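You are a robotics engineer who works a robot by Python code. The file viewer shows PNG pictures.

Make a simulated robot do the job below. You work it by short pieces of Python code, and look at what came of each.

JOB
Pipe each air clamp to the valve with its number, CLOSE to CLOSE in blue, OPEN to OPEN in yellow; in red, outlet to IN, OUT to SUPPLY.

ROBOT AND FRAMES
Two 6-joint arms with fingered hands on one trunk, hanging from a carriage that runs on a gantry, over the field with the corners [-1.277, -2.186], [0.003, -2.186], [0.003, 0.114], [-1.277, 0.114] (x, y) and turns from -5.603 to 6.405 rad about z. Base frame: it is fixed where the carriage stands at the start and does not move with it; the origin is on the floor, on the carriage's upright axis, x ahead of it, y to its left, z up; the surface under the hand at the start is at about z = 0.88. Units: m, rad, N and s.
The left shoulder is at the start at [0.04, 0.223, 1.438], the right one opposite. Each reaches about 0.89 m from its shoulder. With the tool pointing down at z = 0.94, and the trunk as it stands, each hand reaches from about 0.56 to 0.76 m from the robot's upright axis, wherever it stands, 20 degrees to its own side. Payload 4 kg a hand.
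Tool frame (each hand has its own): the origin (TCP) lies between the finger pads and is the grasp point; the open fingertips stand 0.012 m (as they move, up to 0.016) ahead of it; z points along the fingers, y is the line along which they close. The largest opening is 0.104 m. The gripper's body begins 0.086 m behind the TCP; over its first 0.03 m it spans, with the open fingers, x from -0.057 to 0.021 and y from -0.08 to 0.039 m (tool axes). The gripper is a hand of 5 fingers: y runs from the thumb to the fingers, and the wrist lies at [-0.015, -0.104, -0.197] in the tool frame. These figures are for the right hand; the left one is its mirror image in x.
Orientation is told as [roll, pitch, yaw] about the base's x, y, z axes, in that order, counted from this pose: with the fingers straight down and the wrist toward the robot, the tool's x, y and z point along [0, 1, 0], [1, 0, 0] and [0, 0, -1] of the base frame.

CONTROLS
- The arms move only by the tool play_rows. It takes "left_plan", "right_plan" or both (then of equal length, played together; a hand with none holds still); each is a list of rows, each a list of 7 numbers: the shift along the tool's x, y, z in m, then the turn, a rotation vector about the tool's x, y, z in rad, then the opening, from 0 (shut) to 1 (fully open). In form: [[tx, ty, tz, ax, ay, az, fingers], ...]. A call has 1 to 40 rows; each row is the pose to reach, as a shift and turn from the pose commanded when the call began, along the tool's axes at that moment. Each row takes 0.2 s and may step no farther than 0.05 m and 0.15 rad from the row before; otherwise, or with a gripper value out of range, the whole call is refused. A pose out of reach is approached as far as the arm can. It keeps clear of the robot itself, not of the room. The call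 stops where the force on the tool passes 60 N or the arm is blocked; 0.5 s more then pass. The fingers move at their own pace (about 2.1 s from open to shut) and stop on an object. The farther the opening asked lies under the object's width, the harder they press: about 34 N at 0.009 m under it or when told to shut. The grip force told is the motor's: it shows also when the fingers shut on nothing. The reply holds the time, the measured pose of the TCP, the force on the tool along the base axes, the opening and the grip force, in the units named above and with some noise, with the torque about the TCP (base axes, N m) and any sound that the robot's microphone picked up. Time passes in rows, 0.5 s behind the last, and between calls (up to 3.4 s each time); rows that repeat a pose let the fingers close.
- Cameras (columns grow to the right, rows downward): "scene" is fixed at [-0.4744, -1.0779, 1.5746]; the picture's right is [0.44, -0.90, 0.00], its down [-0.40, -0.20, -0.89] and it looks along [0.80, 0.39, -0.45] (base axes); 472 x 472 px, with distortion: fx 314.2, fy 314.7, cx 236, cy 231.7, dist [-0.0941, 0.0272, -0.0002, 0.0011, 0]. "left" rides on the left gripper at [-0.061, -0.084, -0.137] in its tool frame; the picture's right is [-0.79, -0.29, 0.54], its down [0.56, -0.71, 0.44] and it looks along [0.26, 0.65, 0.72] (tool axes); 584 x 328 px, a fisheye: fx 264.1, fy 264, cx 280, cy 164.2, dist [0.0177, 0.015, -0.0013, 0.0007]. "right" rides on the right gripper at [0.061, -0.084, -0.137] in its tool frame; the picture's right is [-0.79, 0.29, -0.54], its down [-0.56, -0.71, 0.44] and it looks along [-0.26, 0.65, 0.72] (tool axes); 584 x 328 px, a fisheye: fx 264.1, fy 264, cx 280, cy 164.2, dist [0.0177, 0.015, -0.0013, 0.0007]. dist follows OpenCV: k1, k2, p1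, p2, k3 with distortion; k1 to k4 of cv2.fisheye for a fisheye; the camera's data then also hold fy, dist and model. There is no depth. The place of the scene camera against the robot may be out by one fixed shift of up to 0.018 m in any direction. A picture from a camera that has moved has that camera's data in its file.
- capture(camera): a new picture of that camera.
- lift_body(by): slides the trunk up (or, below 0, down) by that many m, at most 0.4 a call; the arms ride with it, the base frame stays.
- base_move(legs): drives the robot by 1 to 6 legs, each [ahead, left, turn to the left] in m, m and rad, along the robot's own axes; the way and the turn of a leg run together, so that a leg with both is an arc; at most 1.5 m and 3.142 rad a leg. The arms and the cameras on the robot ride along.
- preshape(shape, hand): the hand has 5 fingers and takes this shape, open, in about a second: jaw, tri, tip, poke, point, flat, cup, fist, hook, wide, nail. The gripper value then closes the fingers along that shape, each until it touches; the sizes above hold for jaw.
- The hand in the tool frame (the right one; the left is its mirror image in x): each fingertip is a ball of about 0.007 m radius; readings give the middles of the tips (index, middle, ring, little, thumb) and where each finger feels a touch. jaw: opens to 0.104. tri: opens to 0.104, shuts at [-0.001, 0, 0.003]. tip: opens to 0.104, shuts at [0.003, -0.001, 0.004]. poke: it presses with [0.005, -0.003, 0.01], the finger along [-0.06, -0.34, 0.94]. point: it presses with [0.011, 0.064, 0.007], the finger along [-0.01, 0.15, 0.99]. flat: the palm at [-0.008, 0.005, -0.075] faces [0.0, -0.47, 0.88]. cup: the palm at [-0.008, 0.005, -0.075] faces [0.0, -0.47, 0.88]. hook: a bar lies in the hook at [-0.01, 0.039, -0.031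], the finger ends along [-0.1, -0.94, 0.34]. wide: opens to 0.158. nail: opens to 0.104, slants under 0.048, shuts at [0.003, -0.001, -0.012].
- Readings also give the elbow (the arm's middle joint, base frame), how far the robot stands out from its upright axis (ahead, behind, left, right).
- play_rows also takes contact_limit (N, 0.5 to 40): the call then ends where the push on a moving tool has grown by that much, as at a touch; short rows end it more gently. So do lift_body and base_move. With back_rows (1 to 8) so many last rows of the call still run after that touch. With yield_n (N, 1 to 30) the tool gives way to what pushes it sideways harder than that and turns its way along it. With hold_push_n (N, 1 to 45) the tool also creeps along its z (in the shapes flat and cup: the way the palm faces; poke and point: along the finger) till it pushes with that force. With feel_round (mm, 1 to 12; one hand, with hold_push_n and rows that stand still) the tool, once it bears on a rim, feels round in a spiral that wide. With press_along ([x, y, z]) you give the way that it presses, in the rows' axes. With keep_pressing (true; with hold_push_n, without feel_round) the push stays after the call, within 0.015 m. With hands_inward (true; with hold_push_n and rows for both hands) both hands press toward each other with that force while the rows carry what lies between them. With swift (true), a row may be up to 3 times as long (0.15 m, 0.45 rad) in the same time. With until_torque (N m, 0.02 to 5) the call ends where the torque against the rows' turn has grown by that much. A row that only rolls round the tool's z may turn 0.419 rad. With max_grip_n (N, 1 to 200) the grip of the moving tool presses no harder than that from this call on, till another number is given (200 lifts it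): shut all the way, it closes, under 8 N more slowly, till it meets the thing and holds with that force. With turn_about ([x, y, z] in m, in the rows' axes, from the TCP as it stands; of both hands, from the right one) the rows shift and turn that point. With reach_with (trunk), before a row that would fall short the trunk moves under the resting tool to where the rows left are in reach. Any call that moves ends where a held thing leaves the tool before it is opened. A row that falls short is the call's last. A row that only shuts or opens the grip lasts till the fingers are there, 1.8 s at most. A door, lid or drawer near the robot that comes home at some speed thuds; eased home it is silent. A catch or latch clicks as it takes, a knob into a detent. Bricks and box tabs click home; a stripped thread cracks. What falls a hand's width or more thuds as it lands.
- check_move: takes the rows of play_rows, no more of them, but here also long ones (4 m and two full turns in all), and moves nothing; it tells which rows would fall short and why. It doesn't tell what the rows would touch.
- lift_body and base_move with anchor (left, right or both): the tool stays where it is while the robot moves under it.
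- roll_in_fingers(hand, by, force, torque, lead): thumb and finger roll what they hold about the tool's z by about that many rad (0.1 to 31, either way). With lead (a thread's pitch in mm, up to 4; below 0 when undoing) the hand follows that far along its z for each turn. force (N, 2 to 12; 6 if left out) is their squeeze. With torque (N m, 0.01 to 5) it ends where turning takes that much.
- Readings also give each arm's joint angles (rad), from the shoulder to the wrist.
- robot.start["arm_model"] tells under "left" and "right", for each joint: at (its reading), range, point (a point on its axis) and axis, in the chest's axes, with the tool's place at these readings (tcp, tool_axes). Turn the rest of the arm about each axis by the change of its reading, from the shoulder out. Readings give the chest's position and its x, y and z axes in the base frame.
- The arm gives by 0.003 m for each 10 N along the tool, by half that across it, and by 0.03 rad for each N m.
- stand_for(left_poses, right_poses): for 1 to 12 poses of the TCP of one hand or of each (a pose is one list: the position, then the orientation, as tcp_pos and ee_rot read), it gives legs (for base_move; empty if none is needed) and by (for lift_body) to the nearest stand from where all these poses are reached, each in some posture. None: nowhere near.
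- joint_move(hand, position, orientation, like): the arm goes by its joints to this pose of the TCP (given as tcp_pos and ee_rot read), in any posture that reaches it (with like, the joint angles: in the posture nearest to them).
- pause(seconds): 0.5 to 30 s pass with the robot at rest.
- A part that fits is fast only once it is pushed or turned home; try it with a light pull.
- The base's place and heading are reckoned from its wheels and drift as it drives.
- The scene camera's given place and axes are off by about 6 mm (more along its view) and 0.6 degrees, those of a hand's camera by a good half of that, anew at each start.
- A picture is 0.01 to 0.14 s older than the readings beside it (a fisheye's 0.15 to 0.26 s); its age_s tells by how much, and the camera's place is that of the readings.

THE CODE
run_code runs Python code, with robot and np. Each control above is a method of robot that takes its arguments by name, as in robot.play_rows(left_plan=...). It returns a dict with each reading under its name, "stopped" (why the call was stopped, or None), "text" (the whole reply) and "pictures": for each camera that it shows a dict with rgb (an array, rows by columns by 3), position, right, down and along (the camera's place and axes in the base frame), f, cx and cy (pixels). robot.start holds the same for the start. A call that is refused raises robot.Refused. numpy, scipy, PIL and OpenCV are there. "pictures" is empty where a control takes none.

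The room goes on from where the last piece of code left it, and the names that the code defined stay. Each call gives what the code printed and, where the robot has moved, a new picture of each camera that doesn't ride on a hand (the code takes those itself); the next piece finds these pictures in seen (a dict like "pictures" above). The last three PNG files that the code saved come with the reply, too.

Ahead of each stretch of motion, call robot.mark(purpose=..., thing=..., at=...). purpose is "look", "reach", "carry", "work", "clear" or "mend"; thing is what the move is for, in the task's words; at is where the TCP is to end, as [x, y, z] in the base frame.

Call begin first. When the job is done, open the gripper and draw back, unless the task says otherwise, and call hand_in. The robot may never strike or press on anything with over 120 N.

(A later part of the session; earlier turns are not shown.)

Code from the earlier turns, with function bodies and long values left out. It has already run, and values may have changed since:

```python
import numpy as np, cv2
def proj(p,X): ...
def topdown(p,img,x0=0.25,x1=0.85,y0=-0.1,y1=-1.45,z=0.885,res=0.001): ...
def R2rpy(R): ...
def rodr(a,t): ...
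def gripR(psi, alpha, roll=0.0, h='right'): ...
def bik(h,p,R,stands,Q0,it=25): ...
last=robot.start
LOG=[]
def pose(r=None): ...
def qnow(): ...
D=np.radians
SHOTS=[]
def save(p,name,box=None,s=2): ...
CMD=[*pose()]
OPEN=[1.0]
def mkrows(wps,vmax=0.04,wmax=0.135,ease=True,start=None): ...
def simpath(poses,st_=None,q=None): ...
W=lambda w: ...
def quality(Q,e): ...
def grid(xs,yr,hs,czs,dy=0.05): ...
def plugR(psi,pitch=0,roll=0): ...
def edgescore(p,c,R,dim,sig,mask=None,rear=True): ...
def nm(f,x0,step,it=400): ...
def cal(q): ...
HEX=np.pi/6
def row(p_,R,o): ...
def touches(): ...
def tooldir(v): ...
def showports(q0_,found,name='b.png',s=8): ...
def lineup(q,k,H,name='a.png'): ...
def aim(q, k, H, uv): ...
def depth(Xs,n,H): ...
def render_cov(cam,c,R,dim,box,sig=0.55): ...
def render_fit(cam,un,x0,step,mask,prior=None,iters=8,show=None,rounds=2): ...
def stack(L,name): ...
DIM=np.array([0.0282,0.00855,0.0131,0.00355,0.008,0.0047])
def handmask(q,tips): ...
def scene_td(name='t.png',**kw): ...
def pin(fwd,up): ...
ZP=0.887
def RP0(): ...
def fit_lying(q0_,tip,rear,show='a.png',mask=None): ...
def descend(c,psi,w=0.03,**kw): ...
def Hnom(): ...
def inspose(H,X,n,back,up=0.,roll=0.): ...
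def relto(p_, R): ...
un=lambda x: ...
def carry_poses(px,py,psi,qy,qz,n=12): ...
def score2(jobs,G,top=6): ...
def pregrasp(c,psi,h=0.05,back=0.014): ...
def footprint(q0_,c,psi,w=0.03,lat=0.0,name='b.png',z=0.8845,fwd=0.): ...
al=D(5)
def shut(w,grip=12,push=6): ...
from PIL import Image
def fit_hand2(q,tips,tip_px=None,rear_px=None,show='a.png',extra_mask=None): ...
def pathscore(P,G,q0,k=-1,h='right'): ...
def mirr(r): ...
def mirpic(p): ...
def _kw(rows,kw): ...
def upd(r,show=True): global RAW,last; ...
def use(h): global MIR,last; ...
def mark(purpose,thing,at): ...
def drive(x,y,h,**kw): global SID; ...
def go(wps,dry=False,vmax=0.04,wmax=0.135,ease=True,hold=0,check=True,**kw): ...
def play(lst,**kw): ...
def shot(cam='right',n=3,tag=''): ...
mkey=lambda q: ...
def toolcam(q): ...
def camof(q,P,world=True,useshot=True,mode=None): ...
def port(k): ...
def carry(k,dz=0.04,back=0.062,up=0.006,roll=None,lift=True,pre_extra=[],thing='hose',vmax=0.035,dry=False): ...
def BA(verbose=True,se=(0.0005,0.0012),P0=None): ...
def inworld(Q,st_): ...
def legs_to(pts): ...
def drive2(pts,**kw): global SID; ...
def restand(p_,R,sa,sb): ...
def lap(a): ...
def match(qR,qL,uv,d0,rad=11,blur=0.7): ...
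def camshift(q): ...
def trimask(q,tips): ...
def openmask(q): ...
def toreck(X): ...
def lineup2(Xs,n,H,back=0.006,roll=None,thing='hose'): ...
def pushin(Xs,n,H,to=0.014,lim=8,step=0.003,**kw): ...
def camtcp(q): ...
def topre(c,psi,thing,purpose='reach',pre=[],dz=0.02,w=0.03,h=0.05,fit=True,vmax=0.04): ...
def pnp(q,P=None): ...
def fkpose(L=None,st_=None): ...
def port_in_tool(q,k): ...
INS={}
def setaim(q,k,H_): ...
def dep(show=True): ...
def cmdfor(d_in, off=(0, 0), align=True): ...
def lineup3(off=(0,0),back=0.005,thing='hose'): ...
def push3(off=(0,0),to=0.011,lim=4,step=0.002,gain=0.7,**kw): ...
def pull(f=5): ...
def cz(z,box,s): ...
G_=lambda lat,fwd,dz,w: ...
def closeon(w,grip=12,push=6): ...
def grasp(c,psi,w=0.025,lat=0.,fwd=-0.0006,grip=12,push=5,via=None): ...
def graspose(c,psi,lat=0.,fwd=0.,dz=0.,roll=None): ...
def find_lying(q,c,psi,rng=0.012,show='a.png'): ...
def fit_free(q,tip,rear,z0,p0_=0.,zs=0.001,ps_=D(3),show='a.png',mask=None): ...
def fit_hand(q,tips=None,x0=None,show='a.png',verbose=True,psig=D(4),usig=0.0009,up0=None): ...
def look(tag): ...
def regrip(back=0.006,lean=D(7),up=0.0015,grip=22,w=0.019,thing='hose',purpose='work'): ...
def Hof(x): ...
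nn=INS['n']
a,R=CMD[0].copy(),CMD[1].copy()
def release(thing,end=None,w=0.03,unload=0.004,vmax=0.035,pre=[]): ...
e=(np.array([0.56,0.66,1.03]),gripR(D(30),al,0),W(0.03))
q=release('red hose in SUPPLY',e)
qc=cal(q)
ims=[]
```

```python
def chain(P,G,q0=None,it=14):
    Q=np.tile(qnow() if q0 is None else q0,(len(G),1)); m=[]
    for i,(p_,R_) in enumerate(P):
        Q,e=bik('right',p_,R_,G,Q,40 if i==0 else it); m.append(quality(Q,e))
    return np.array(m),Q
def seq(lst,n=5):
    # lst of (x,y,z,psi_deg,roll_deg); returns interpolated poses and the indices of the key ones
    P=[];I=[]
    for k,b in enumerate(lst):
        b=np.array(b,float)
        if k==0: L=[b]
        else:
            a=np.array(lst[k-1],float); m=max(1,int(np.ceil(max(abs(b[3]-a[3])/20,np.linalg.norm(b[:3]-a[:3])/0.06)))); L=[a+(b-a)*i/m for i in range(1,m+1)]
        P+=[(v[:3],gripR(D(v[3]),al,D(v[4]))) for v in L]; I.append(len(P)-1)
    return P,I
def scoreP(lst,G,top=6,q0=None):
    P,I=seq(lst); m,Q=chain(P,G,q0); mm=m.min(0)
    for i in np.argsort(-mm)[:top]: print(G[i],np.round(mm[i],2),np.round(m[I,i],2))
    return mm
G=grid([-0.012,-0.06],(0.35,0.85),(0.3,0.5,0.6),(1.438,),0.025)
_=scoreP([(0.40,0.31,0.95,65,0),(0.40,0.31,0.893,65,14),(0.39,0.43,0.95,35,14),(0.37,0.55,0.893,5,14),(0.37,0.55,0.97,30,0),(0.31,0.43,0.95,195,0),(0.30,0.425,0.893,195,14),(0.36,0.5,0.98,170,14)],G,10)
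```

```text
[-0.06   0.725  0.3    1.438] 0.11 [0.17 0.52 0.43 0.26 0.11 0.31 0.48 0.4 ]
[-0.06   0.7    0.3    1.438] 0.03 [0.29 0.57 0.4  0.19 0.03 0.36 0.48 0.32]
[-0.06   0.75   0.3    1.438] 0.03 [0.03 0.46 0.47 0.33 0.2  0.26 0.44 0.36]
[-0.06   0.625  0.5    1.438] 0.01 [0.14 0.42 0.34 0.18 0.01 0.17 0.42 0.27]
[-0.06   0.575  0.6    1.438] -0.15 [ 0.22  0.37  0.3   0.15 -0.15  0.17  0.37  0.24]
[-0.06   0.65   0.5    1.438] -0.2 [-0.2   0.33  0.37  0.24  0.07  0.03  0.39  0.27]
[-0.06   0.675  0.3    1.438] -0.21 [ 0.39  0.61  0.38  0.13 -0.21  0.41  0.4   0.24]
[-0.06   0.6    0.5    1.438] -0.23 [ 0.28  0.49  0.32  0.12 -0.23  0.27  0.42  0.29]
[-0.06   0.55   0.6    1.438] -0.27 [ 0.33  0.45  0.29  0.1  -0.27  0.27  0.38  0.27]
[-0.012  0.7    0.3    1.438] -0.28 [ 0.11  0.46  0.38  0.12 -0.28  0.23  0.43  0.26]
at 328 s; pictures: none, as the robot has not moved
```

```python
G=grid([-0.08,-0.11,-0.14,-0.17],(0.4,0.85),(0.3,0.4,0.513),(1.438,),0.025)
_=scoreP([(0.40,0.31,0.95,65,0),(0.40,0.31,0.893,65,14),(0.39,0.43,0.95,45,14),(0.37,0.55,0.893,25,14),(0.36,0.53,0.95,40,0),(0.31,0.43,0.95,195,0),(0.30,0.425,0.893,195,14),(0.36,0.5,0.98,170,14)],G,12)
```

```text
[-0.17   0.7    0.4    1.438] 0.39 [0.43 0.58 0.51 0.44 0.39 0.44 0.48 0.4 ]
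[-0.14   0.75   0.3    1.438] 0.36 [0.44 0.57 0.54 0.43 0.4  0.45 0.43 0.36]
[-0.17   0.775  0.3    1.438] 0.35 [0.48 0.51 0.59 0.52 0.5  0.35 0.41 0.36]
[-0.17   0.8    0.3    1.438] 0.35 [0.42 0.45 0.63 0.53 0.58 0.35 0.43 0.39]
[-0.14   0.775  0.3    1.438] 0.34 [0.38 0.52 0.59 0.5  0.48 0.41 0.47 0.41]
[-0.17   0.725  0.4    1.438] 0.33 [0.35 0.53 0.55 0.47 0.47 0.4  0.52 0.45]
[-0.17   0.825  0.3    1.438] 0.33 [0.36 0.39 0.59 0.54 0.61 0.34 0.45 0.43]
[-0.17   0.675  0.4    1.438] 0.32 [0.5  0.64 0.47 0.38 0.32 0.48 0.44 0.34]
[-0.17   0.75   0.3    1.438] 0.32 [0.54 0.54 0.55 0.45 0.42 0.35 0.38 0.32]
[-0.17   0.625  0.513  1.438] 0.31 [0.37 0.59 0.43 0.38 0.31 0.4  0.54 0.43]
[-0.14   0.7    0.4    1.438] 0.31 [0.31 0.56 0.5  0.41 0.35 0.38 0.53 0.44]
[-0.14   0.725  0.3    1.438] 0.3 [0.51 0.62 0.5  0.37 0.32 0.42 0.39 0.3 ]
at 328 s; pictures: none, as the robot has not moved
```

```python
cB=np.array([0.408,0.333,ZP]); psB=D(-119)
mark('reach','blue hose end lying over the red hose',cB+[0,0,0.005])
drive2([(-0.15,0.70,0.40)])
pg,Rg=pregrasp(cB,psB+np.pi,0.05,back=0.028); go([(pg,Rg,W(0.028))],hold=2)
q=look('pre'); save(q,'r2.png'); cB,psB=find_lying(q,cB,psB,rng=0.016); footprint(q,cB,psB+np.pi,w=0.022)
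```

```text
L t 329.9 stop None | tcp [0.3962 0.4354 1.0307] rpy [0.081, 0.003, -1.172] F [-0.3, -0.6, 0.0] T [0.01, -0.03, -0.02] w 0.0319 g 0.1
stand [-0.1481  0.7017  0.398   1.4386]
rows 7 max err 0.0000 min margin 0.21 max dq 0.21 end q [-0.54  0.9   1.78  0.11 -0.89  1.49]
L t 332.2 stop None | tcp [0.3932 0.3082 0.9422] rpy [0.085, -0.007, -0.505] F [-0.2, 0.7, 0.1] T [0.01, 0.0, 0.02] w 0.0295 g 0.0
    right_mean force : [0.13, 0.03, -0.29]
lying [0.4096 0.3557] dz -0.0 psi,pitch,roll [247.3   0.1  35.1] rms 6.1
at 332 s; pictures: scene, r2.png, a.png, b.png
```

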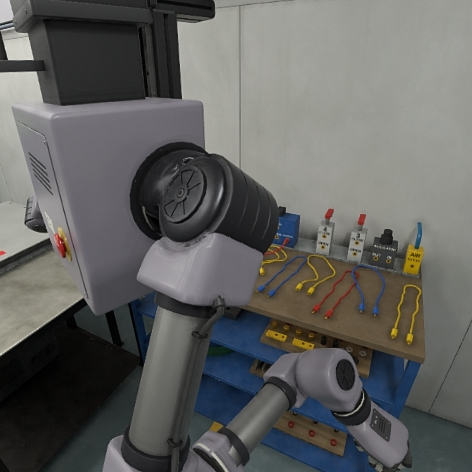

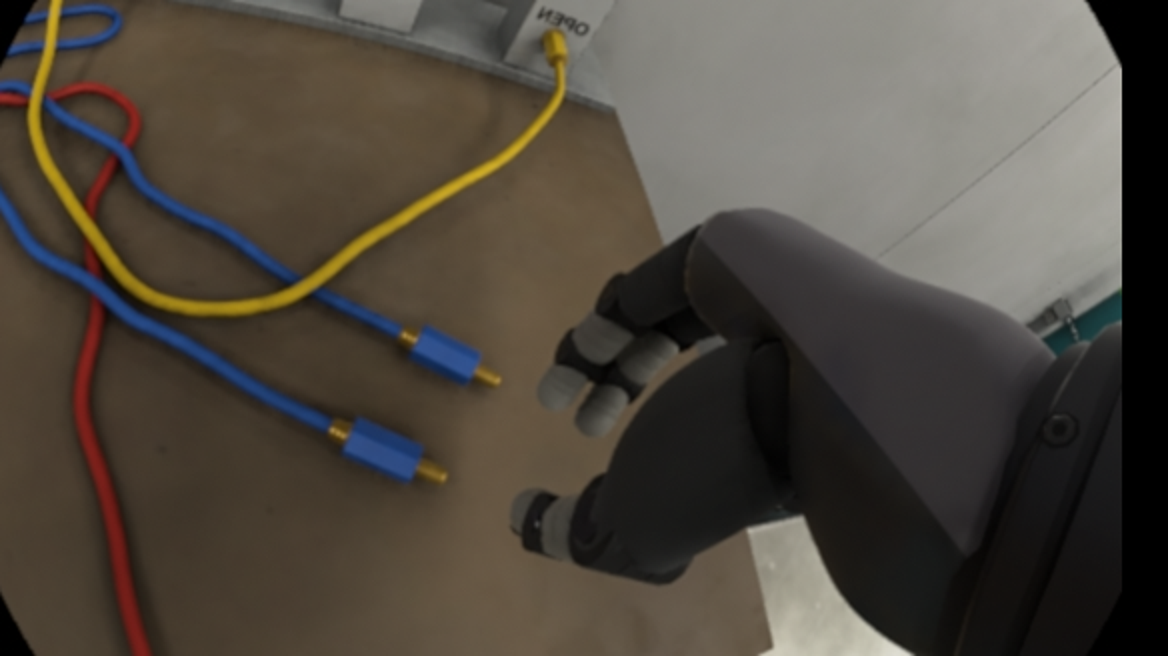

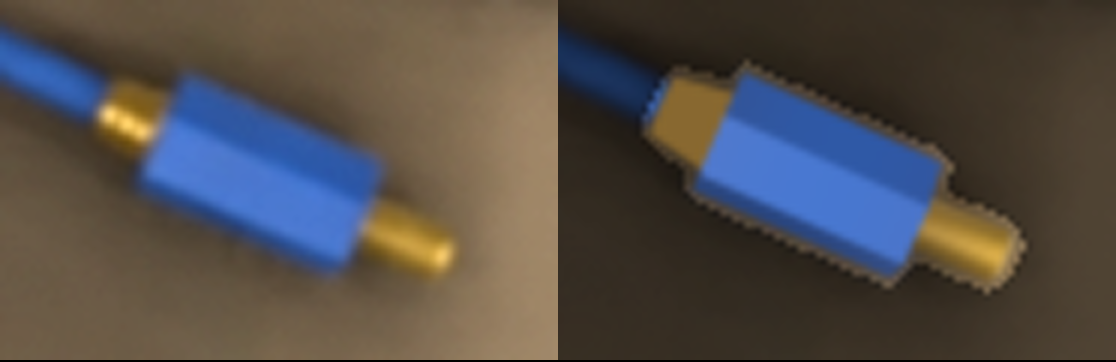

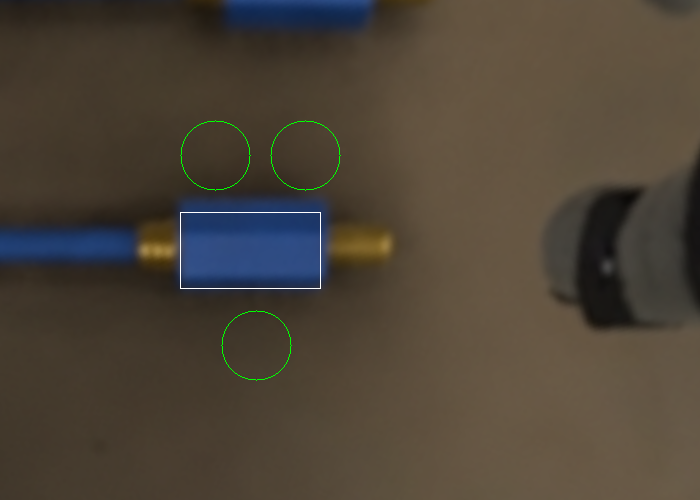

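```python
GROLL=D(14)
def grasp2(c,psi,w=0.022,lat=0.,fwd=0.,grip=12,push=5,via=None,roll=None,fit=True):
    g,Rg=graspose(c,psi,lat,fwd,dz=0.0,roll=roll); off=CMD[0]-pose()[0]; off[2]=0; g=g+off
    go((via or [])+[(g+[0,0,0.012],Rg,W(w+0.002)),(g,Rg,W(w))],vmax=0.022)
    a=CMD[0].copy(); R=CMD[1].copy()
    play([(a,R,W(w))]*2+[(a,R,0.0)]*5,max_grip_n=grip,hold_push_n=push,press_along=tooldir([0,0,-1]))
    if last['right_grip_force']<grip-1: play([(CMD[0].copy(),CMD[1].copy(),0.0)]*3)
    touches(); q=look('shut'); save(q,'r2.png'); return q,(fit_hand(q,q['tips']) if fit else None)
q,_=grasp2(cB,psB+np.pi,fwd=0.002,fit=False); save(q,'a.png',(230,180,340,280),7)
```

```text
rows 6 max err 0.0000 min margin 0.65 max dq 0.16 end q [-0.2   0.7   1.59  0.43 -1.06  0.94]
L t 333.7 stop None | tcp [0.4109 0.3543 0.8963] rpy [0.084, 0.246, -0.392] F [0.1, 0.2, -0.4] T [-0.0, 0.03, -0.01] w 0.0223 g 0.2
L t 336.2 stop None | tcp [0.412  0.3534 0.895 ] rpy [0.083, 0.24, -0.392] F [0.6, -0.4, 3.6] T [-0.02, -0.06, 0.02] w 0.0119 g 12.3
    right_mean force : [0.37, -0.42, 3.93]
tips tool [ 0.0068  0.0118  0.003  -0.0004 -0.0141  0.0032] world [0.4247 0.3557 0.8898 0.3986 0.3588 0.8952]
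  touch 0 [0.0046, 0.0101, 0.007] rel [-0.0022 -0.0017  0.004 ] world [0.4216 0.355  0.8862]
  touch 1 [-0.0106, 0.0067, 0.0049] rel [-0.0006 -0.0058  0.0026] world [0.4129 0.3421 0.8878]
  touch 4 [0.0005, -0.0079, 0.0037] rel [0.0009 0.0062 0.0005] world [0.4044 0.3574 0.8933]
at 336 s; pictures: scene, r2.png, a.png
```

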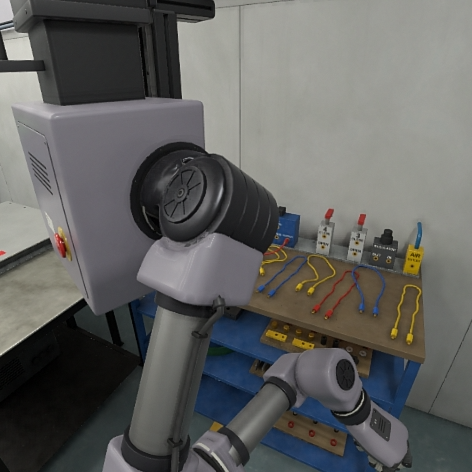

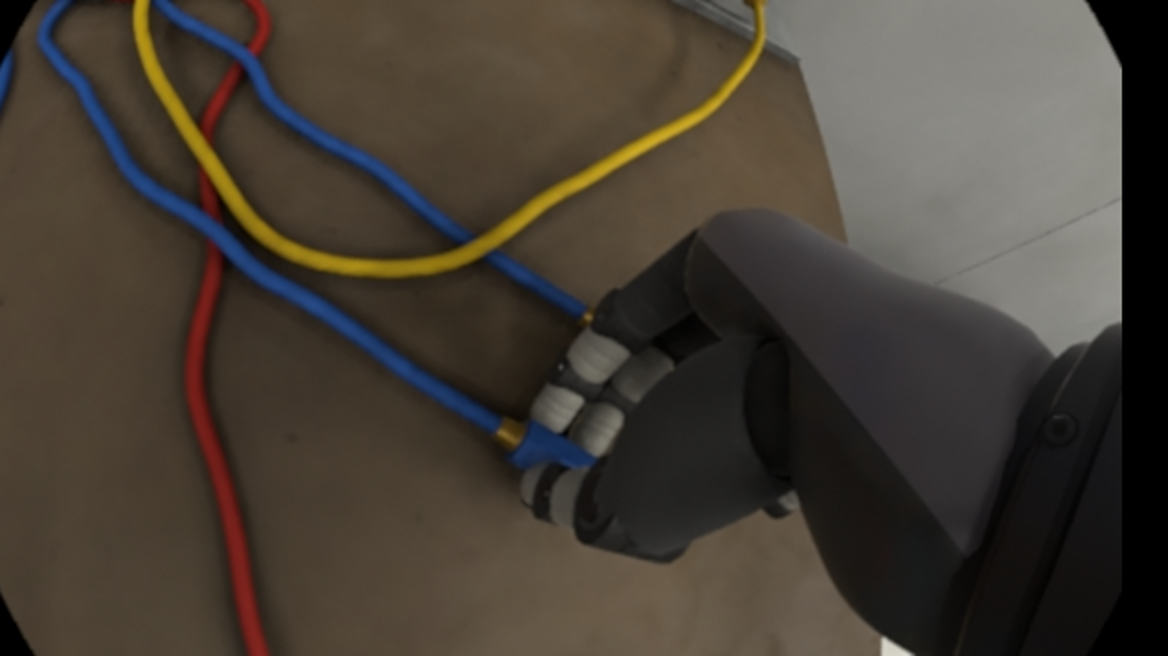

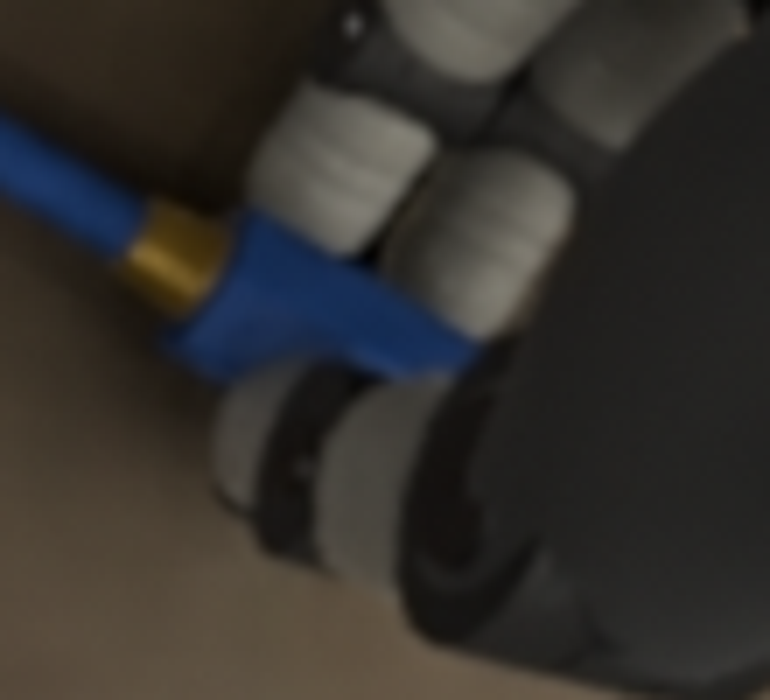

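```python
a,R=CMD[0].copy(),CMD[1].copy(); e=np.array([0.35,0.55,0.899]); Re=gripR(D(12),al,GROLL)
mark('carry','blue hose end, over the red hose',e)
go([(a+[0,0,0.014],R,0.0),(np.array([0.395,0.375,0.935]),gripR(D(60),al,GROLL),0.0),(np.array([0.355,0.46,0.945]),gripR(D(36),al,GROLL),0.0),(e+[0,-0.003,0.022],Re,0.0),(e,Re,0.0)],vmax=0.032,hold=1)
touches(); q=look('set'); save(q,'r2.png'); save(q,'a.png',(230,180,340,280),7)
```

```text
rows 11 max err 0.0000 min margin 0.28 max dq 0.16 end q [ 0.   -0.02  1.65 -0.43 -1.65  1.76]
L t 338.4 stop stopped in row 9 (left hand): the held thing left the tool; the commanded pose is now the measured one | tcp [0.3507 0.4992 0.9398] rpy [0.093, 0.253, -1.151] F [0.1, -0.1, 0.1] T [0.02, 0.01, -0.01] w 0.002 g 0.1
    stopped in row 9 (left hand) : the held thing left the tool; the commanded pose is now the measured one
tips tool [ 0.006   0.0092  0.0047 -0.     -0.0068  0.0025] world [0.3598 0.4946 0.9335 0.348  0.5059 0.9391]
at 338 s; pictures: scene, r2.png, a.png
```

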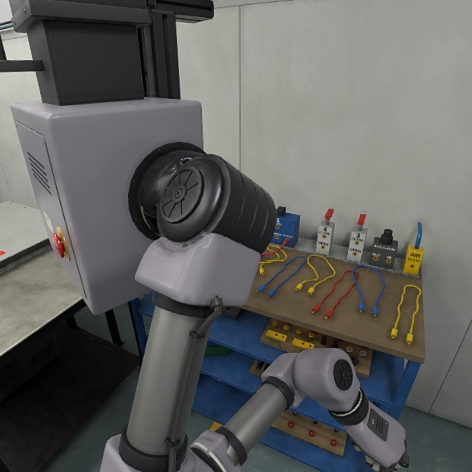

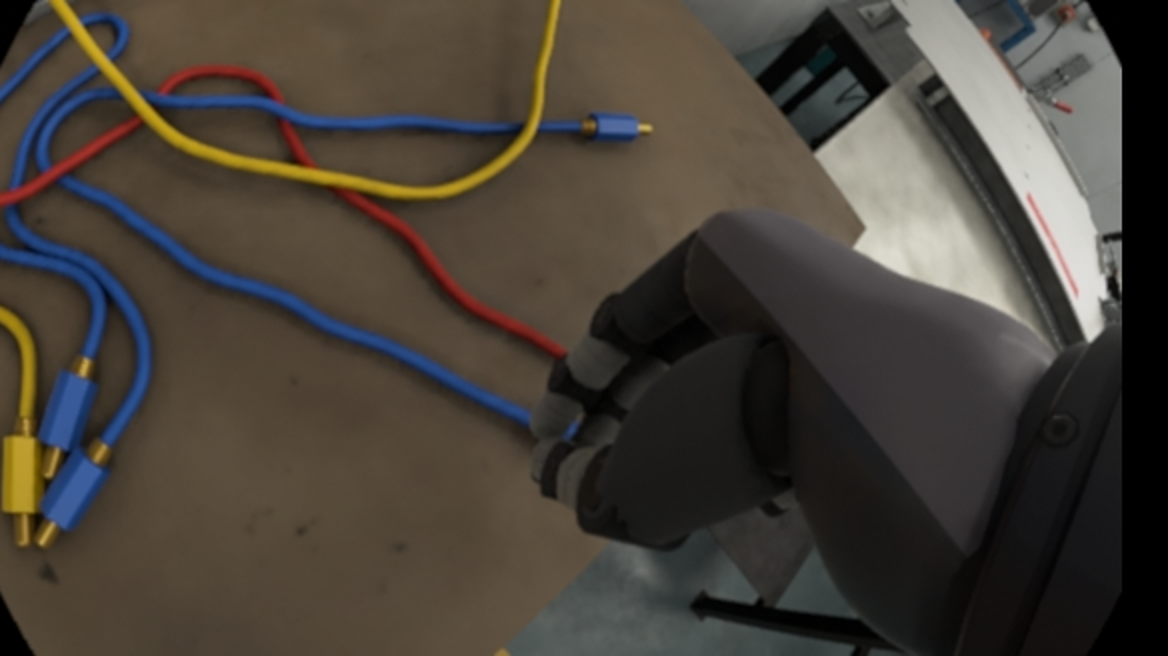

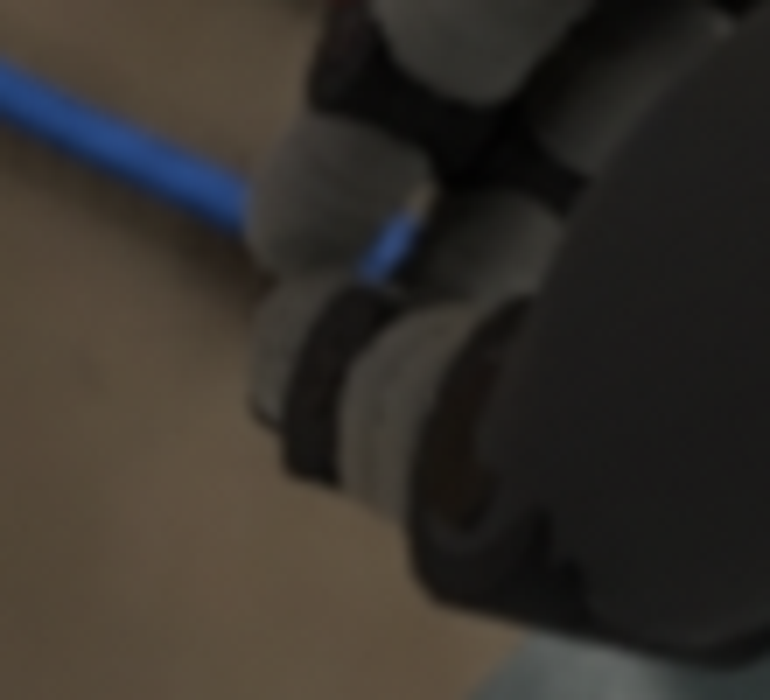

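```python
for i,L in enumerate(LOG[:75]):
    side='right'
    t=np.array(L['right_fingertips']); tc=L.get('right_touch')
    rel=''
    if tc:
        for j in (0,1,4):
            if tc[j]: rel+=' %d:%s'%(j,np.round((np.array(tc[j])-t[j])*1000).astype(int))
    print(i,L['time'],L['right_shape'],'z%.4f'%L['right_tcp_pos'][2],np.round(np.degrees(L['right_ee_rot'][:2]),0),'Fz',L['right_ft_force'][2],'w',L['right_width'],'g',L['right_grip_force'],rel,'LOST' if L['stopped'] and 'left the tool' in L['stopped'] else '')
print([(i,s.get('tag')) for i,s in enumerate(SHOTS)][:56])
```

```text
0 2.4 jaw z0.9809 [ 0. -0.] Fz 0.3 w 0.1037 g 0.1  
1 3.3 tri z0.9808 [ 0. -0.] Fz 0.6 w 0.1038 g 0.0  
2 6.8 tri z0.9438 [22. -6.] Fz 0.4 w 0.0338 g 0.0  
3 10.2 tri z0.8954 [22. -6.] Fz 0.2 w 0.0327 g 0.0  4:[-6 -2  8] 
4 11.2 tri z0.8958 [22. -3.] Fz 4.3 w 0.0158 g 0.0  1:[-4 -3  6] 
5 12.9 tri z0.8971 [22. -3.] Fz 6.7 w 0.0069 g 33.7  0:[-1 -2  2] 1:[ 0 -2  4] 4:[0 1 3] 
6 14.0 tri z0.9118 [22. -3.] Fz 0.1 w 0.0069 g 24.3  0:[-4  0  7] 1:[ 0 -4  3] 4:[-5  0  6] 
7 16.6 tri z0.9431 [22. -3.] Fz -0.5 w 0.0299 g 0.1  
8 17.5 tip z0.9430 [22. -3.] Fz -1.0 w 0.094 g 0.1  
9 21.6 tip z0.8900 [22.  4.] Fz 0.1 w 0.027 g 7.9  0:[-1 -4  2] 4:[-1  6  3] 
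10 23.0 tip z0.8924 [22.  4.] Fz 5.5 w 0.016 g 5.4  0:[-1 -3  2] 4:[0 4 1] 
11 24.4 tip z0.9090 [22.  5.] Fz 0.3 w 0.0035 g 0.0  LOST
12 25.3 tip z0.9293 [22.  5.] Fz -0.4 w 0.0187 g 0.0  
13 26.2 nail z0.9291 [22.  5.] Fz 0.2 w 0.0996 g 0.0  
14 28.1 nail z0.9291 [22.  5.] Fz 0.6 w 0.0295 g 0.1  
15 31.3 nail z0.8766 [25.  5.] Fz 2.0 w 0.0299 g 0.1  
16 33.6 nail z0.8768 [25.  5.] Fz 2.9 w 0.0111 g 9.9  0:[-2 -3  0] 4:[0 4 2] 
17 35.6 nail z0.9095 [25.  5.] Fz 0.3 w 0.0094 g 9.8  0:[-1 -5  2] 4:[1 6 1] 
18 36.6 nail z0.9138 [25.  5.] Fz -0.8 w 0.0077 g 10.0  0:[-2 -4  4] 4:[1 6 3] 
19 38.2 nail z0.8790 [26.  5.] Fz 3.4 w 0.0081 g 17.1  0:[-1 -4  4] 4:[2 5 4] 
20 40.7 nail z0.8792 [26.  5.] Fz 0.6 w 0.0262 g 0.0  
21 41.8 nail z0.8760 [25.  5.] Fz 2.2 w 0.0263 g 0.0  1:[ 3  6 23] 
22 43.3 nail z0.8752 [23.  4.] Fz 1.1 w 0.0264 g 0.1  0:[-4 -4  7] 
23 45.0 nail z0.8748 [23.  4.] Fz 5.5 w 0.0132 g 14.7  0:[-1 -4 -1] 4:[-3  6  4] 
24 47.1 nail z0.9182 [23.  4.] Fz 0.5 w 0.0075 g 10.9  0:[-1 -4 -2] 4:[0 5 1] 
25 53.6 nail z0.9337 [24.  4.] Fz 0.4 w 0.0051 g 11.0  0:[-1 -3  1] 4:[2 5 1] 
26 55.0 nail z0.9139 [25.  5.] Fz 0.1 w 0.0051 g 10.8  0:[-1 -3  1] 4:[2 6 1] 
27 56.9 nail z0.9147 [25.  5.] Fz -0.4 w 0.0057 g 21.5  0:[-1 -3  0] 4:[2 5 1] 
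28 71.3 nail z0.9112 [29.  7.] Fz -0.3 w 0.0037 g 25.2  0:[-3 -2  1] 4:[ 2  3 -1] 
29 73.5 nail z0.9166 [29.  7.] Fz -0.2 w 0.005 g 4.0  0:[-2 -4  0] 4:[2 4 0] 
30 75.6 nail z0.9170 [7. 9.] Fz -0.3 w 0.0049 g 5.2  0:[-2 -4  0] 4:[3 6 0] 
31 77.2 nail z0.8794 [10.  3.] Fz 0.2 w 0.005 g 5.4  0:[-2 -4  0] 4:[ 3  6 -1] 
32 79.7 nail z0.9469 [10. -2.] Fz -0.3 w 0.0519 g 0.1  
33 80.7 tri z0.9466 [10. -2.] Fz -0.4 w 0.0965 g 0.0  
34 85.0 tri z0.9388 [10. -2.] Fz 0.5 w 0.0335 g 0.0  
35 87.8 tri z0.8931 [10. -2.] Fz 1.3 w 0.0299 g 0.1  1:[-4 -2  7] 
36 89.5 tri z0.8920 [10. -2.] Fz 3.5 w 0.0103 g 20.3  0:[ 0 -5  1] 1:[ 0 -5  4] 4:[ 1  6 -2] 
37 93.5 tri z0.9351 [10.  8.] Fz -0.1 w 0.0091 g 14.0  0:[ 1 -4  1] 1:[ 1 -5  0] 4:[0 5 0] 
38 94.9 tri z0.9282 [9. 8.] Fz 0.3 w 0.0091 g 17.4  0:[ 1 -4  1] 1:[-1 -5  1] 4:[-1  5  0] 
39 96.6 tri z0.9303 [9. 8.] Fz 0.5 w 0.0088 g 22.4  0:[ 2 -4  1] 1:[-1 -6  1] 4:[ 0  5 -1] 
40 98.7 tri z0.9281 [9. 8.] Fz 0.9 w 0.0069 g 34.1  0:[ 1 -4  0] 1:[ 0 -4  1] 4:[ 0  4 -2] 
41 100.5 tri z0.9294 [8. 7.] Fz 6.3 w 0.0065 g 34.0  0:[ 1 -4  0] 1:[ 0 -4  0] 4:[0 4 0] 
42 101.6 tri z0.9289 [9. 8.] Fz -0.2 w 0.0064 g 33.9  0:[ 1 -4  1] 1:[ 0 -4  0] 4:[1 2 0] 
43 102.8 tri z0.9298 [9. 8.] Fz -1.9 w 0.0064 g 33.8  0:[ 1 -4  0] 1:[-1 -4  0] 4:[1 2 1] 
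44 103.7 tri z0.9302 [9. 8.] Fz -2.9 w 0.0065 g 33.8  0:[ 1 -4  1] 1:[ 0 -3  0] 4:[1 3 0] 
45 106.5 tri z0.9734 [9. 8.] Fz 0.5 w 0.0337 g 0.0  
46 108.3 tri z0.9741 [9. 8.] Fz 0.2 w 0.0338 g 0.2  
47 114.5 tri z0.9424 [10. -2.] Fz 0.4 w 0.0333 g 0.0  
48 116.9 tri z0.8944 [10. -2.] Fz -0.6 w 0.0252 g 0.0  
49 119.0 tri z0.8926 [10. -2.] Fz 3.0 w 0.0123 g 19.9  0:[-1 -4  2] 1:[ 0 -5  1] 4:[-1  3  2] 
50 122.0 tri z0.9941 [10.  2.] Fz -0.4 w 0.0001 g 0.2  LOST
51 125.0 tri z0.9355 [ 5. -0.] Fz 0.0 w 0.0122 g 0.1  
52 128.0 tri z0.8929 [ 5. -0.] Fz 1.0 w 0.0252 g 0.0  1:[-5 -2  8] 
53 128.9 tri z0.8937 [ 5. -0.] Fz 0.3 w 0.0247 g 0.1  
54 130.4 tri z0.8908 [ 5. -1.] Fz 5.6 w 0.0139 g 12.4  0:[ 0 -5  1] 1:[-3 -4  5] 4:[0 7 1] 
55 132.1 tri z0.9407 [ 5. -0.] Fz 0.7 w 0.0126 g 12.4  0:[ 0 -4  0] 1:[-1 -5  0] 4:[-2  5  0] 
56 138.3 tri z0.9362 [ 5. 14.] Fz -0.2 w 0.0127 g 12.0  0:[-2 -3  1] 1:[-1 -5  0] 4:[1 4 2] 
57 157.5 tri z0.9026 [ 5. -1.] Fz 16.3 w 0.0084 g 5.1  1:[-4 -3  8] 4:[-3 -1  8] 
58 159.6 tri z0.9650 [ 5. -1.] Fz -0.1 w 0.0292 g 0.1  
59 160.5 tri z1.3675 [-0. -0.] Fz -0.2 w 0.1039 g 0.0  
60 162.8 tri z1.1399 [ 5. -1.] Fz 0.6 w 0.0326 g 5.9  
61 166.5 tri z1.1390 [ 5. -1.] Fz -0.7 w 0.03 g 0.0  
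62 168.9 tri z0.9419 [ 5. -1.] Fz 0.2 w 0.0303 g 0.1  
63 170.1 tri z0.8935 [ 5. -0.] Fz -0.9 w 0.0244 g 0.0  
64 171.4 tri z0.8920 [ 5. -1.] Fz 4.2 w 0.0137 g 9.2  0:[-1 -6  1] 1:[-3 -3  7] 4:[-1  7  2] 
65 172.0 tri z0.8931 [ 5. -1.] Fz 4.4 w 0.0103 g 11.7  0:[-1 -4  1] 1:[ 0 -4  0] 4:[0 5 1] 
66 176.3 tri z0.9322 [ 5. 14.] Fz -0.6 w 0.0092 g 11.6  0:[-2 -5  1] 1:[-1 -4  0] 4:[0 4 2] 
67 177.6 tri z0.9276 [ 7. 14.] Fz 0.2 w 0.0092 g 12.2  0:[-1 -4  1] 1:[-1 -5  1] 4:[0 5 1] 
68 180.1 tri z0.9295 [ 6. 14.] Fz 0.1 w 0.0069 g 19.9  0:[ 0 -5  2] 1:[ 1 -4 -1] 4:[0 5 1] 
69 181.5 tri z0.9284 [ 6. 14.] Fz 3.9 w 0.004 g 34.3  0:[-1 -4  2] 1:[ 0 -5  1] 4:[0 4 2] 
70 183.0 tri z0.9316 [ 7. 14.] Fz -0.1 w 0.0 g 31.1  LOST
71 187.8 tri z0.9393 [ 5. -1.] Fz 0.4 w 0.0298 g 0.1  
72 189.0 tri z0.8925 [ 5. -1.] Fz 0.2 w 0.0259 g 0.1  1:[-4 -2  8] 
73 190.5 tri z0.8927 [ 5. -1.] Fz 5.3 w 0.009 g 8.8  0:[ 2 -5 -1] 1:[-4 -2  5] 4:[0 6 2] 
74 195.3 tri z0.9338 [ 5. 14.] Fz -0.7 w 0.0082 g 11.9  0:[ 1 -3 -1] 1:[ 0 -6  0] 4:[0 5 2] 
[(0, 'start'), (1, ''), (2, ''), (3, ''), (4, ''), (5, 'grip1'), (6, 'grip1'), (7, 'lift1'), (8, 'tip'), (9, 'down'), (10, 'shut'), (11, 'lift'), (12, 'nail'), (13, 'down'), (14, 'shut'), (15, 'lift'), (16, 'firm'), (17, 'down'), (18, 'down'), (19, 'shut'), (20, 'lift'), (21, 'c2O far'), (22, 'c2O near'), (23, 'push'), (24, 'feel'), (25, 'back'), (26, 'c2O 35'), (27, 'regrip'), (28, 'regrip'), (29, 'pre'), (30, 'down'), (31, 'shut'), (32, 'c2O 42'), (33, 'c2O 7'), (34, 'push'), (35, 'push'), (36, 'pushed'), (37, 'pulled'), (38, 'seated'), (39, 'after drive'), (40, 'pre'), (41, 'down'), (42, 'v2O'), (43, 'pre'), (44, 'down'), (45, 'shut'), (46, 'lift'), (47, 'v2O'), (48, 'p47'), (49, 'laid'), (50, 'free'), (51, 'L start'), (52, 'L mid'), (53, 'L mid2'), (54, 'pre'),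 (55, 'shut')]
at 338 s; pictures: none, as the robot has not moved
```

```python
for i,L in list(enumerate(LOG))[81:112]:
    t=np.array(L['right_fingertips']); tc=L.get('right_touch')
    rel=''
    if tc:
        for j in (0,1,4):
            if tc[j]: rel+=' %d:%s'%(j,np.round((np.array(tc[j])-t[j])*1000).astype(int))
    print(i,L['time'],L['right_shape'],'z%.4f'%L['right_tcp_pos'][2],np.round(np.degrees(L['right_ee_rot'][:2]),0),'Fz',L['right_ft_force'][2],'w',L['right_width'],'g',L['right_grip_force'],rel,'LOST' if L['stopped'] and 'left the tool' in L['stopped'] else '')
for i in (15,16,17,18,23,24,25,27): print(i,np.array(LOG[i]['right_fingertips'])[[0,1,4]].ravel(),LOG[i].get('right_touch'))
ids=[13,14,15,16,19,20,21,22,26]
ims=[cz(SHOTS[i],(210,150,350,270),3).copy() for i in ids]
for im,i in zip(ims,ids): cv2.putText(im,'%d %s'%(i,SHOTS[i]['tag']),(5,20),0,0.6,(255,255,255))
Image.fromarray(np.vstack([np.hstack(ims[i:i+3]) for i in (0,3,6)])).save('a.png')
```

```text
81 212.3 tri z0.9424 [ 5. -1.] Fz -0.6 w 0.0319 g 0.1  
82 214.0 tri z0.8949 [ 5. -0.] Fz 0.2 w 0.0142 g 0.0  
83 215.6 tri z0.8949 [ 5. -0.] Fz 0.6 w 0.0495 g 0.2  
84 216.9 tri z0.8932 [ 6. -1.] Fz 0.0 w 0.0293 g 0.0  
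85 218.8 tri z0.8929 [ 5. -1.] Fz 3.0 w 0.0124 g 12.0  0:[ 1 -6  1] 1:[-1 -3  3] 4:[0 4 2] 
86 219.7 tri z0.8916 [ 5. -1.] Fz 0.3 w 0.0169 g 0.0  
87 221.5 tri z0.8929 [ 5. -1.] Fz 4.9 w 0.0104 g 11.6  0:[ 0 -6  3] 1:[-1 -5  2] 4:[-1  5  2] 
88 223.0 tri z0.8914 [ 5. -1.] Fz 5.4 w 0.0283 g 8.4  1:[-4 -3  8] 4:[-5 -3  9] 
89 224.9 tri z0.8914 [ 5. -1.] Fz 6.0 w 0.0174 g 4.9  0:[ 1 -5  1] 1:[-1 -4  4] 4:[0 6 4] 
90 226.1 tri z0.9079 [ 5. -0.] Fz 0.2 w 0.0034 g 0.1  LOST
91 227.8 tri z0.9082 [ 5. -0.] Fz 0.6 w 0.0289 g 0.0  
92 228.9 tri z0.8926 [ 5. -0.] Fz -1.1 w 0.0248 g 0.1  
93 230.8 tri z0.8923 [ 5. -0.] Fz 3.8 w 0.0108 g 11.9  0:[ 0 -4  1] 1:[ 0 -5  1] 4:[0 5 1] 
94 232.7 tri z0.9194 [ 6. -0.] Fz 0.5 w 0.0016 g 0.1  LOST
95 234.4 tri z0.9110 [5. 3.] Fz 0.4 w 0.0278 g 0.1  
96 235.4 tri z0.8922 [5. 3.] Fz 2.3 w 0.0241 g 0.0  1:[-3 -2  8] 
97 237.7 tri z0.8915 [5. 2.] Fz 9.4 w 0.0121 g 12.1  0:[-2 -1  4] 1:[-1 -4  2] 4:[0 4 1] 
98 240.0 tri z0.8940 [5. 3.] Fz 0.2 w 0.0111 g 11.8  0:[ 0 -5  2] 1:[ 0 -6  2] 4:[-1  5  2] 
99 242.6 tri z0.8942 [5. 2.] Fz 3.2 w 0.0094 g 4.4  0:[-1 -4  1] 1:[-1 -5  3] 4:[1 5 2] 
100 243.3 tri z0.8942 [5. 2.] Fz 3.5 w 0.0095 g 4.8  0:[-1 -4  2] 1:[-1 -5  2] 4:[0 5 2] 
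101 244.4 tri z0.8913 [5. 0.] Fz 1.2 w 0.0275 g 0.1  
102 247.2 tri z0.8924 [5. 0.] Fz 4.3 w 0.0141 g 11.6  0:[ 0 -4  0] 1:[-1 -5  2] 4:[0 6 4] 
103 248.8 tri z0.9209 [5. 0.] Fz 0.3 w 0.0133 g 11.9  0:[ 1 -4  0] 1:[ 0 -5  1] 4:[0 5 2] 
104 250.5 tri z0.9217 [5. 0.] Fz 0.9 w 0.0132 g 11.3  0:[ 1 -4  2] 1:[ 0 -4  2] 4:[0 4 2] 
105 255.6 tri z0.9360 [ 5. 14.] Fz 0.9 w 0.0 g 11.7  
106 259.5 tri z0.9533 [ 5. -1.] Fz 0.8 w 0.0273 g 0.0  
107 261.1 tri z0.9010 [0. 4.] Fz -0.4 w 0.0199 g 0.1  
108 262.6 tri z0.9010 [0. 4.] Fz -0.2 w 0.0132 g 12.0  0:[ 1 -5 -2] 1:[ 0 -3 -2] 4:[ 1  6 -1] 
109 264.4 tri z0.9332 [2. 4.] Fz 0.0 w 0.0129 g 12.1  0:[ 0 -5 -2] 1:[-1 -3 -2] 4:[0 6 0] 
110 268.2 tri z0.9368 [ 5. 14.] Fz -0.6 w 0.0118 g 11.8  0:[ 0 -6 -1] 1:[-1 -3 -1] 4:[0 5 2] 
111 270.3 tri z0.9276 [ 7. 14.] Fz -0.5 w 0.0117 g 11.7  0:[ 0 -5 -1] 1:[-1 -5 -1] 4:[-2  4  0] 
15 [ 0.0079  0.0209 -0.0121 -0.0093 -0.0029 -0.0468  0.0015 -0.0226 -0.0124] None
16 [ 0.0068  0.0101 -0.0114 -0.0103 -0.0031 -0.0545  0.0002 -0.0146 -0.0127] [[0.0049, 0.0068, -0.0111], None, None, None, [0.0003, -0.0106, -0.0111]]
17 [ 0.0068  0.0101 -0.0114 -0.0099 -0.0019 -0.0587 -0.0007 -0.0145 -0.0123] [[0.0055, 0.0049, -0.0092], None, None, None, [0.0002, -0.0081, -0.0108]]
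18 [ 0.0074  0.0089 -0.0116 -0.0099 -0.0019 -0.0587 -0.0007 -0.0145 -0.0123] [[0.0057, 0.0053, -0.008], None, None, None, [0.0003, -0.0087, -0.0092]]
23 [ 0.0072  0.0097 -0.013  -0.0104 -0.0033 -0.0486  0.0014 -0.0164 -0.0138] [[0.006, 0.0057, -0.014], None, None, None, [-0.0013, -0.0106, -0.0099]]
24 [ 0.0072  0.0076 -0.0123 -0.0095 -0.0025 -0.0586 -0.0019 -0.0141 -0.0132] [[0.0063, 0.0037, -0.014], None, None, None, [-0.0014, -0.0096, -0.0122]]
25 [ 0.0066  0.0064 -0.0126 -0.0095 -0.0025 -0.0586 -0.0029 -0.0152 -0.0114] [[0.0053, 0.0033, -0.012], None, None, None, [-0.0007, -0.01, -0.0105]]
27 [ 0.0066  0.0064 -0.0126 -0.0095 -0.0025 -0.0586 -0.0043 -0.0145 -0.0138] [[0.0057, 0.0037, -0.0124], None, None, None, [-0.002, -0.0091, -0.0124]]
at 338 s; pictures: a.png
```

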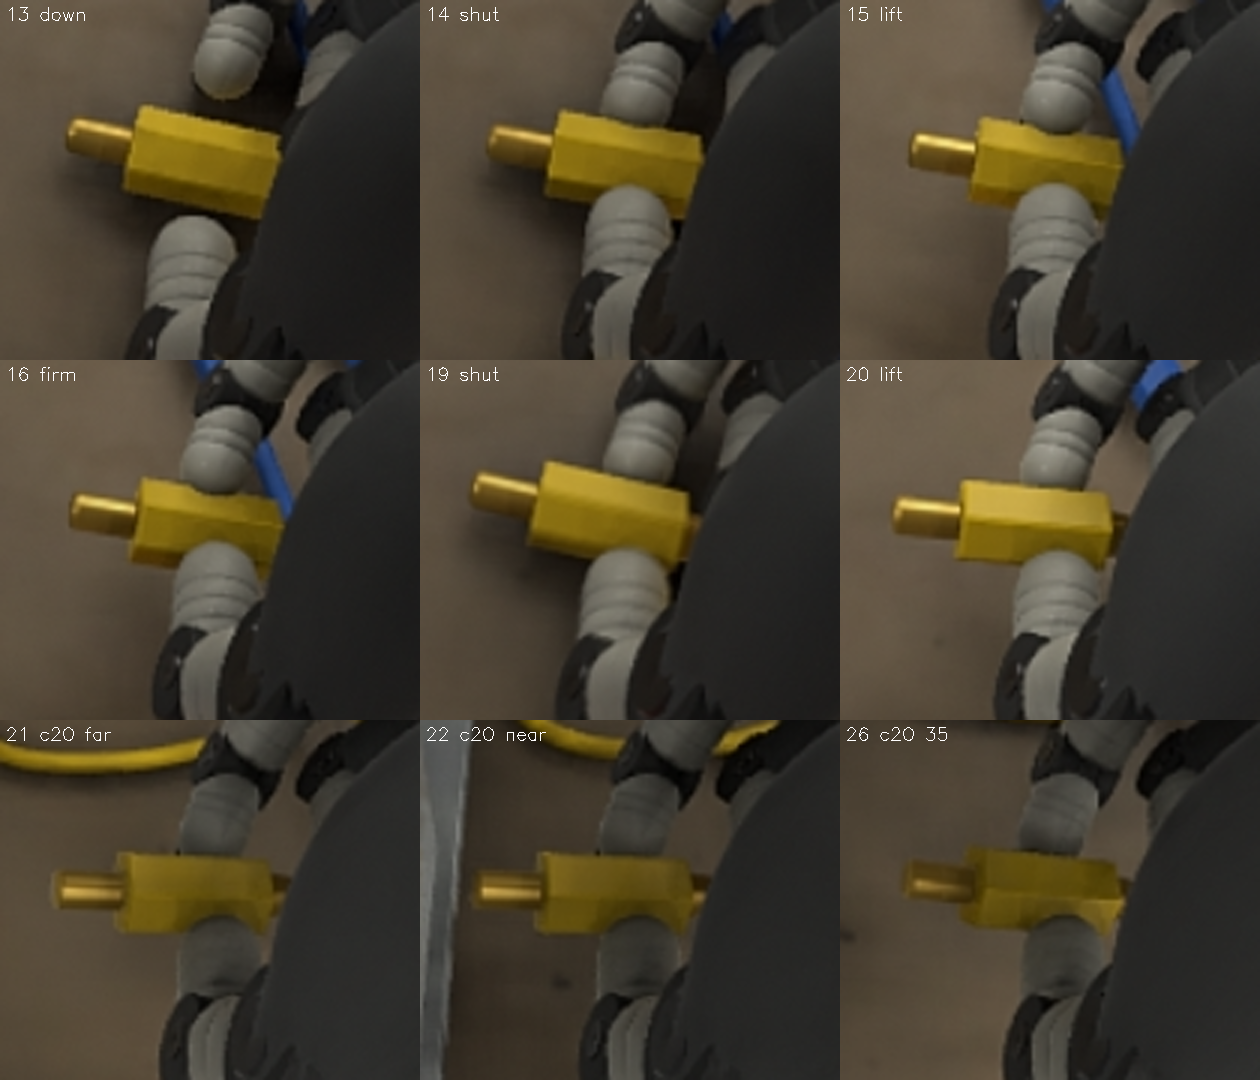

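```python
def nailmask(q,tips):
    m=np.ones((328,584),np.float32); tc=toolcam(q); u=proj(tc,tips[4]); r=np.linalg.norm(proj(tc,tips[4]+tc['right']*0.0082)-u)
    for k in range(8): cv2.circle(m,(int(round(u[0]+k*1.2)),int(round(u[1]+k*5))),int(r+1.5+k*0.4),0,-1)
    cv2.fillPoly(m,[np.round(np.array([(345,158),(325,173),(311,193),(302,215),(296,240),(296,300),(420,300),(420,150)])+camshift(q)).astype(np.int32)],0); return m
def fit_nail(q,tips,x0s=None,show='a.png',psig=D(30),p0_=0.,verbose=True,sh=None):
    # plug pose in the tool frame: x = offset from the middle of the tips (fwd, left, up), yaw, pitch, roll; axes: fwd=+x, left=-y, up=-z of the tool
    tc=toolcam(q); m=nailmask(q,tips); mid=(tips[0]+tips[4])/2; B=np.diag([1.,-1,-1])
    def un(x):
        Rp=B@plugR(x[3],x[4],0); return mid+Rp@x[:3],Rp@rodr([1,0,0],x[5]),DIM
    pri=lambda x:np.array([x[1]/0.0008,(x[2]+0.001)/0.0025,(x[3]-D(12))/D(15),(x[4]-p0_)/psig])
    def f(x,sig):
        c,R,_=un(x); return -edgescore(tc,c,R,DIM,sig,m,rear=False)+0.05*(pri(x)**2).sum()
    st=x0s or [np.array([fw,0,u,y0,p0_+p_,r0]) for fw in (-0.002,0.001,0.004,0.007) for u in (-0.003,-0.001,0.001) for y0 in (0,0.13,0.26) for p_ in (-0.3,-0.15,0,0.15,0.3) for r0 in (HEX,HEX+0.35,HEX-0.35)]
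    st=sorted(st,key=lambda x:f(x,1.0))[:5]; best=None
    for x in st:
        for sig in (1.0,0.5): x,s=nm(lambda x:f(x,sig),x,np.array([0.001,0.0007,0.0007,0.03,0.03,0.1])*sig,250)
        if best is None or s>best[1]: best=(x,s)
    sh_=[] if sh is None else sh; x,sd,rms=render_fit(tc,un,best[0],[0.0002,0.0003,0.0003,0.01,0.015,0.02],m,prior=lambda x:2*pri(x),show=sh_,rounds=3)
    c,R,_=un(x); tip=c+R[:,0]*(DIM[0]/2+DIM[2])
    if verbose: print('in pinch fwd,lat,up',np.round(x[:3]*1000,1),'yaw,pitch,roll',np.round(np.degrees(x[3:]),1),'sd',np.round(np.degrees(sd[3:5]),1),'rms %.1f'%rms,'tip',np.round(tip*1000,1))
    if show: stack(sh_,show)
    return dict(x=x,c=c,R=R,tip=tip,d=R[:,0])
sh=[]
for si,li in ((14,16),(15,17),(16,18),(19,23),(20,24),(21,25),(22,26),(26,29)):
    s=SHOTS[si]; print(si,np.round(np.degrees(R2rpy(s['tcp'][1])),1),end=' '); fit_nail(s,np.array(LOG[li]['right_fingertips']),p0_=D(-22),sh=sh,show=None)
h=max(a.shape[0] for a in sh); w=max(a.shape[1] for a in sh); sh=[cv2.resize(np.pad(a,((0,h-a.shape[0]),(0,w-a.shape[1]),(0,0))),None,fx=0.5,fy=0.5) for a in sh]
Image.fromarray(np.vstack([np.hstack(sh[i:i+2]) for i in range(0,8,2)])).save('a.png')
```

```text
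14 [ 25.3   4.9 110.9] in pinch fwd,lat,up [ 0.8  0.1 -2.1] yaw,pitch,roll [ 10.1 -26.2  27.1] sd [0.2 0.4] rms 5.9 tip [27.3 -6.6  2.2]
15 [ 25.3   4.9 110.9] in pinch fwd,lat,up [ 0.5  0.  -4.1] yaw,pitch,roll [ 14.8 -21.5  25.9] sd [0.2 0.4] rms 8.3 tip [26.5 -8.5  2.1]
16 [ 25.4   4.9 110.8] in pinch fwd,lat,up [-0.2 -0.2 -4.3] yaw,pitch,roll [ 15.7 -18.2  27.1] sd [0.2 0.4] rms 8.1 tip [26.8 -9.2  0.5]
19 [ 23.3   4.4 107.2] in pinch fwd,lat,up [ 3.7 -0.1 -0.9] yaw,pitch,roll [  9.6 -22.1  20.3] sd [0.2 0.4] rms 5.7 tip [32.2 -8.  -0.9]
20 [ 23.3   4.2 107.1] in pinch fwd,lat,up [ 4.   0.1 -1.4] yaw,pitch,roll [ 20.1 -19.   73.2] sd [0.2 0.4] rms 6.2 tip [ 29.9 -13.3  -1.3]
21 [  23.8    4.5 -107. ] in pinch fwd,lat,up [ 3.6 -0.7 -1.3] yaw,pitch,roll [ 26.1 -12.8  64.1] sd [0.2 0.4] rms 4.3 tip [ 28.8 -16.9  -3.9]
22 [  24.9    5.3 -109. ] in pinch fwd,lat,up [ 3.6 -0.5 -0.9] yaw,pitch,roll [ 25.2 -15.2   4.4] sd [0.3 0.4] rms 4.8 tip [ 28.7 -16.4  -3. ]
26 [   7.2    8.5 -109.4] in pinch fwd,lat,up [ 1.2 -0.1 -2.2] yaw,pitch,roll [24.1 -9.7 65.3] sd [0.3 0.5] rms 3.9 tip [ 27.8 -14.5  -4.7]
at 338 s; pictures: a.png
```

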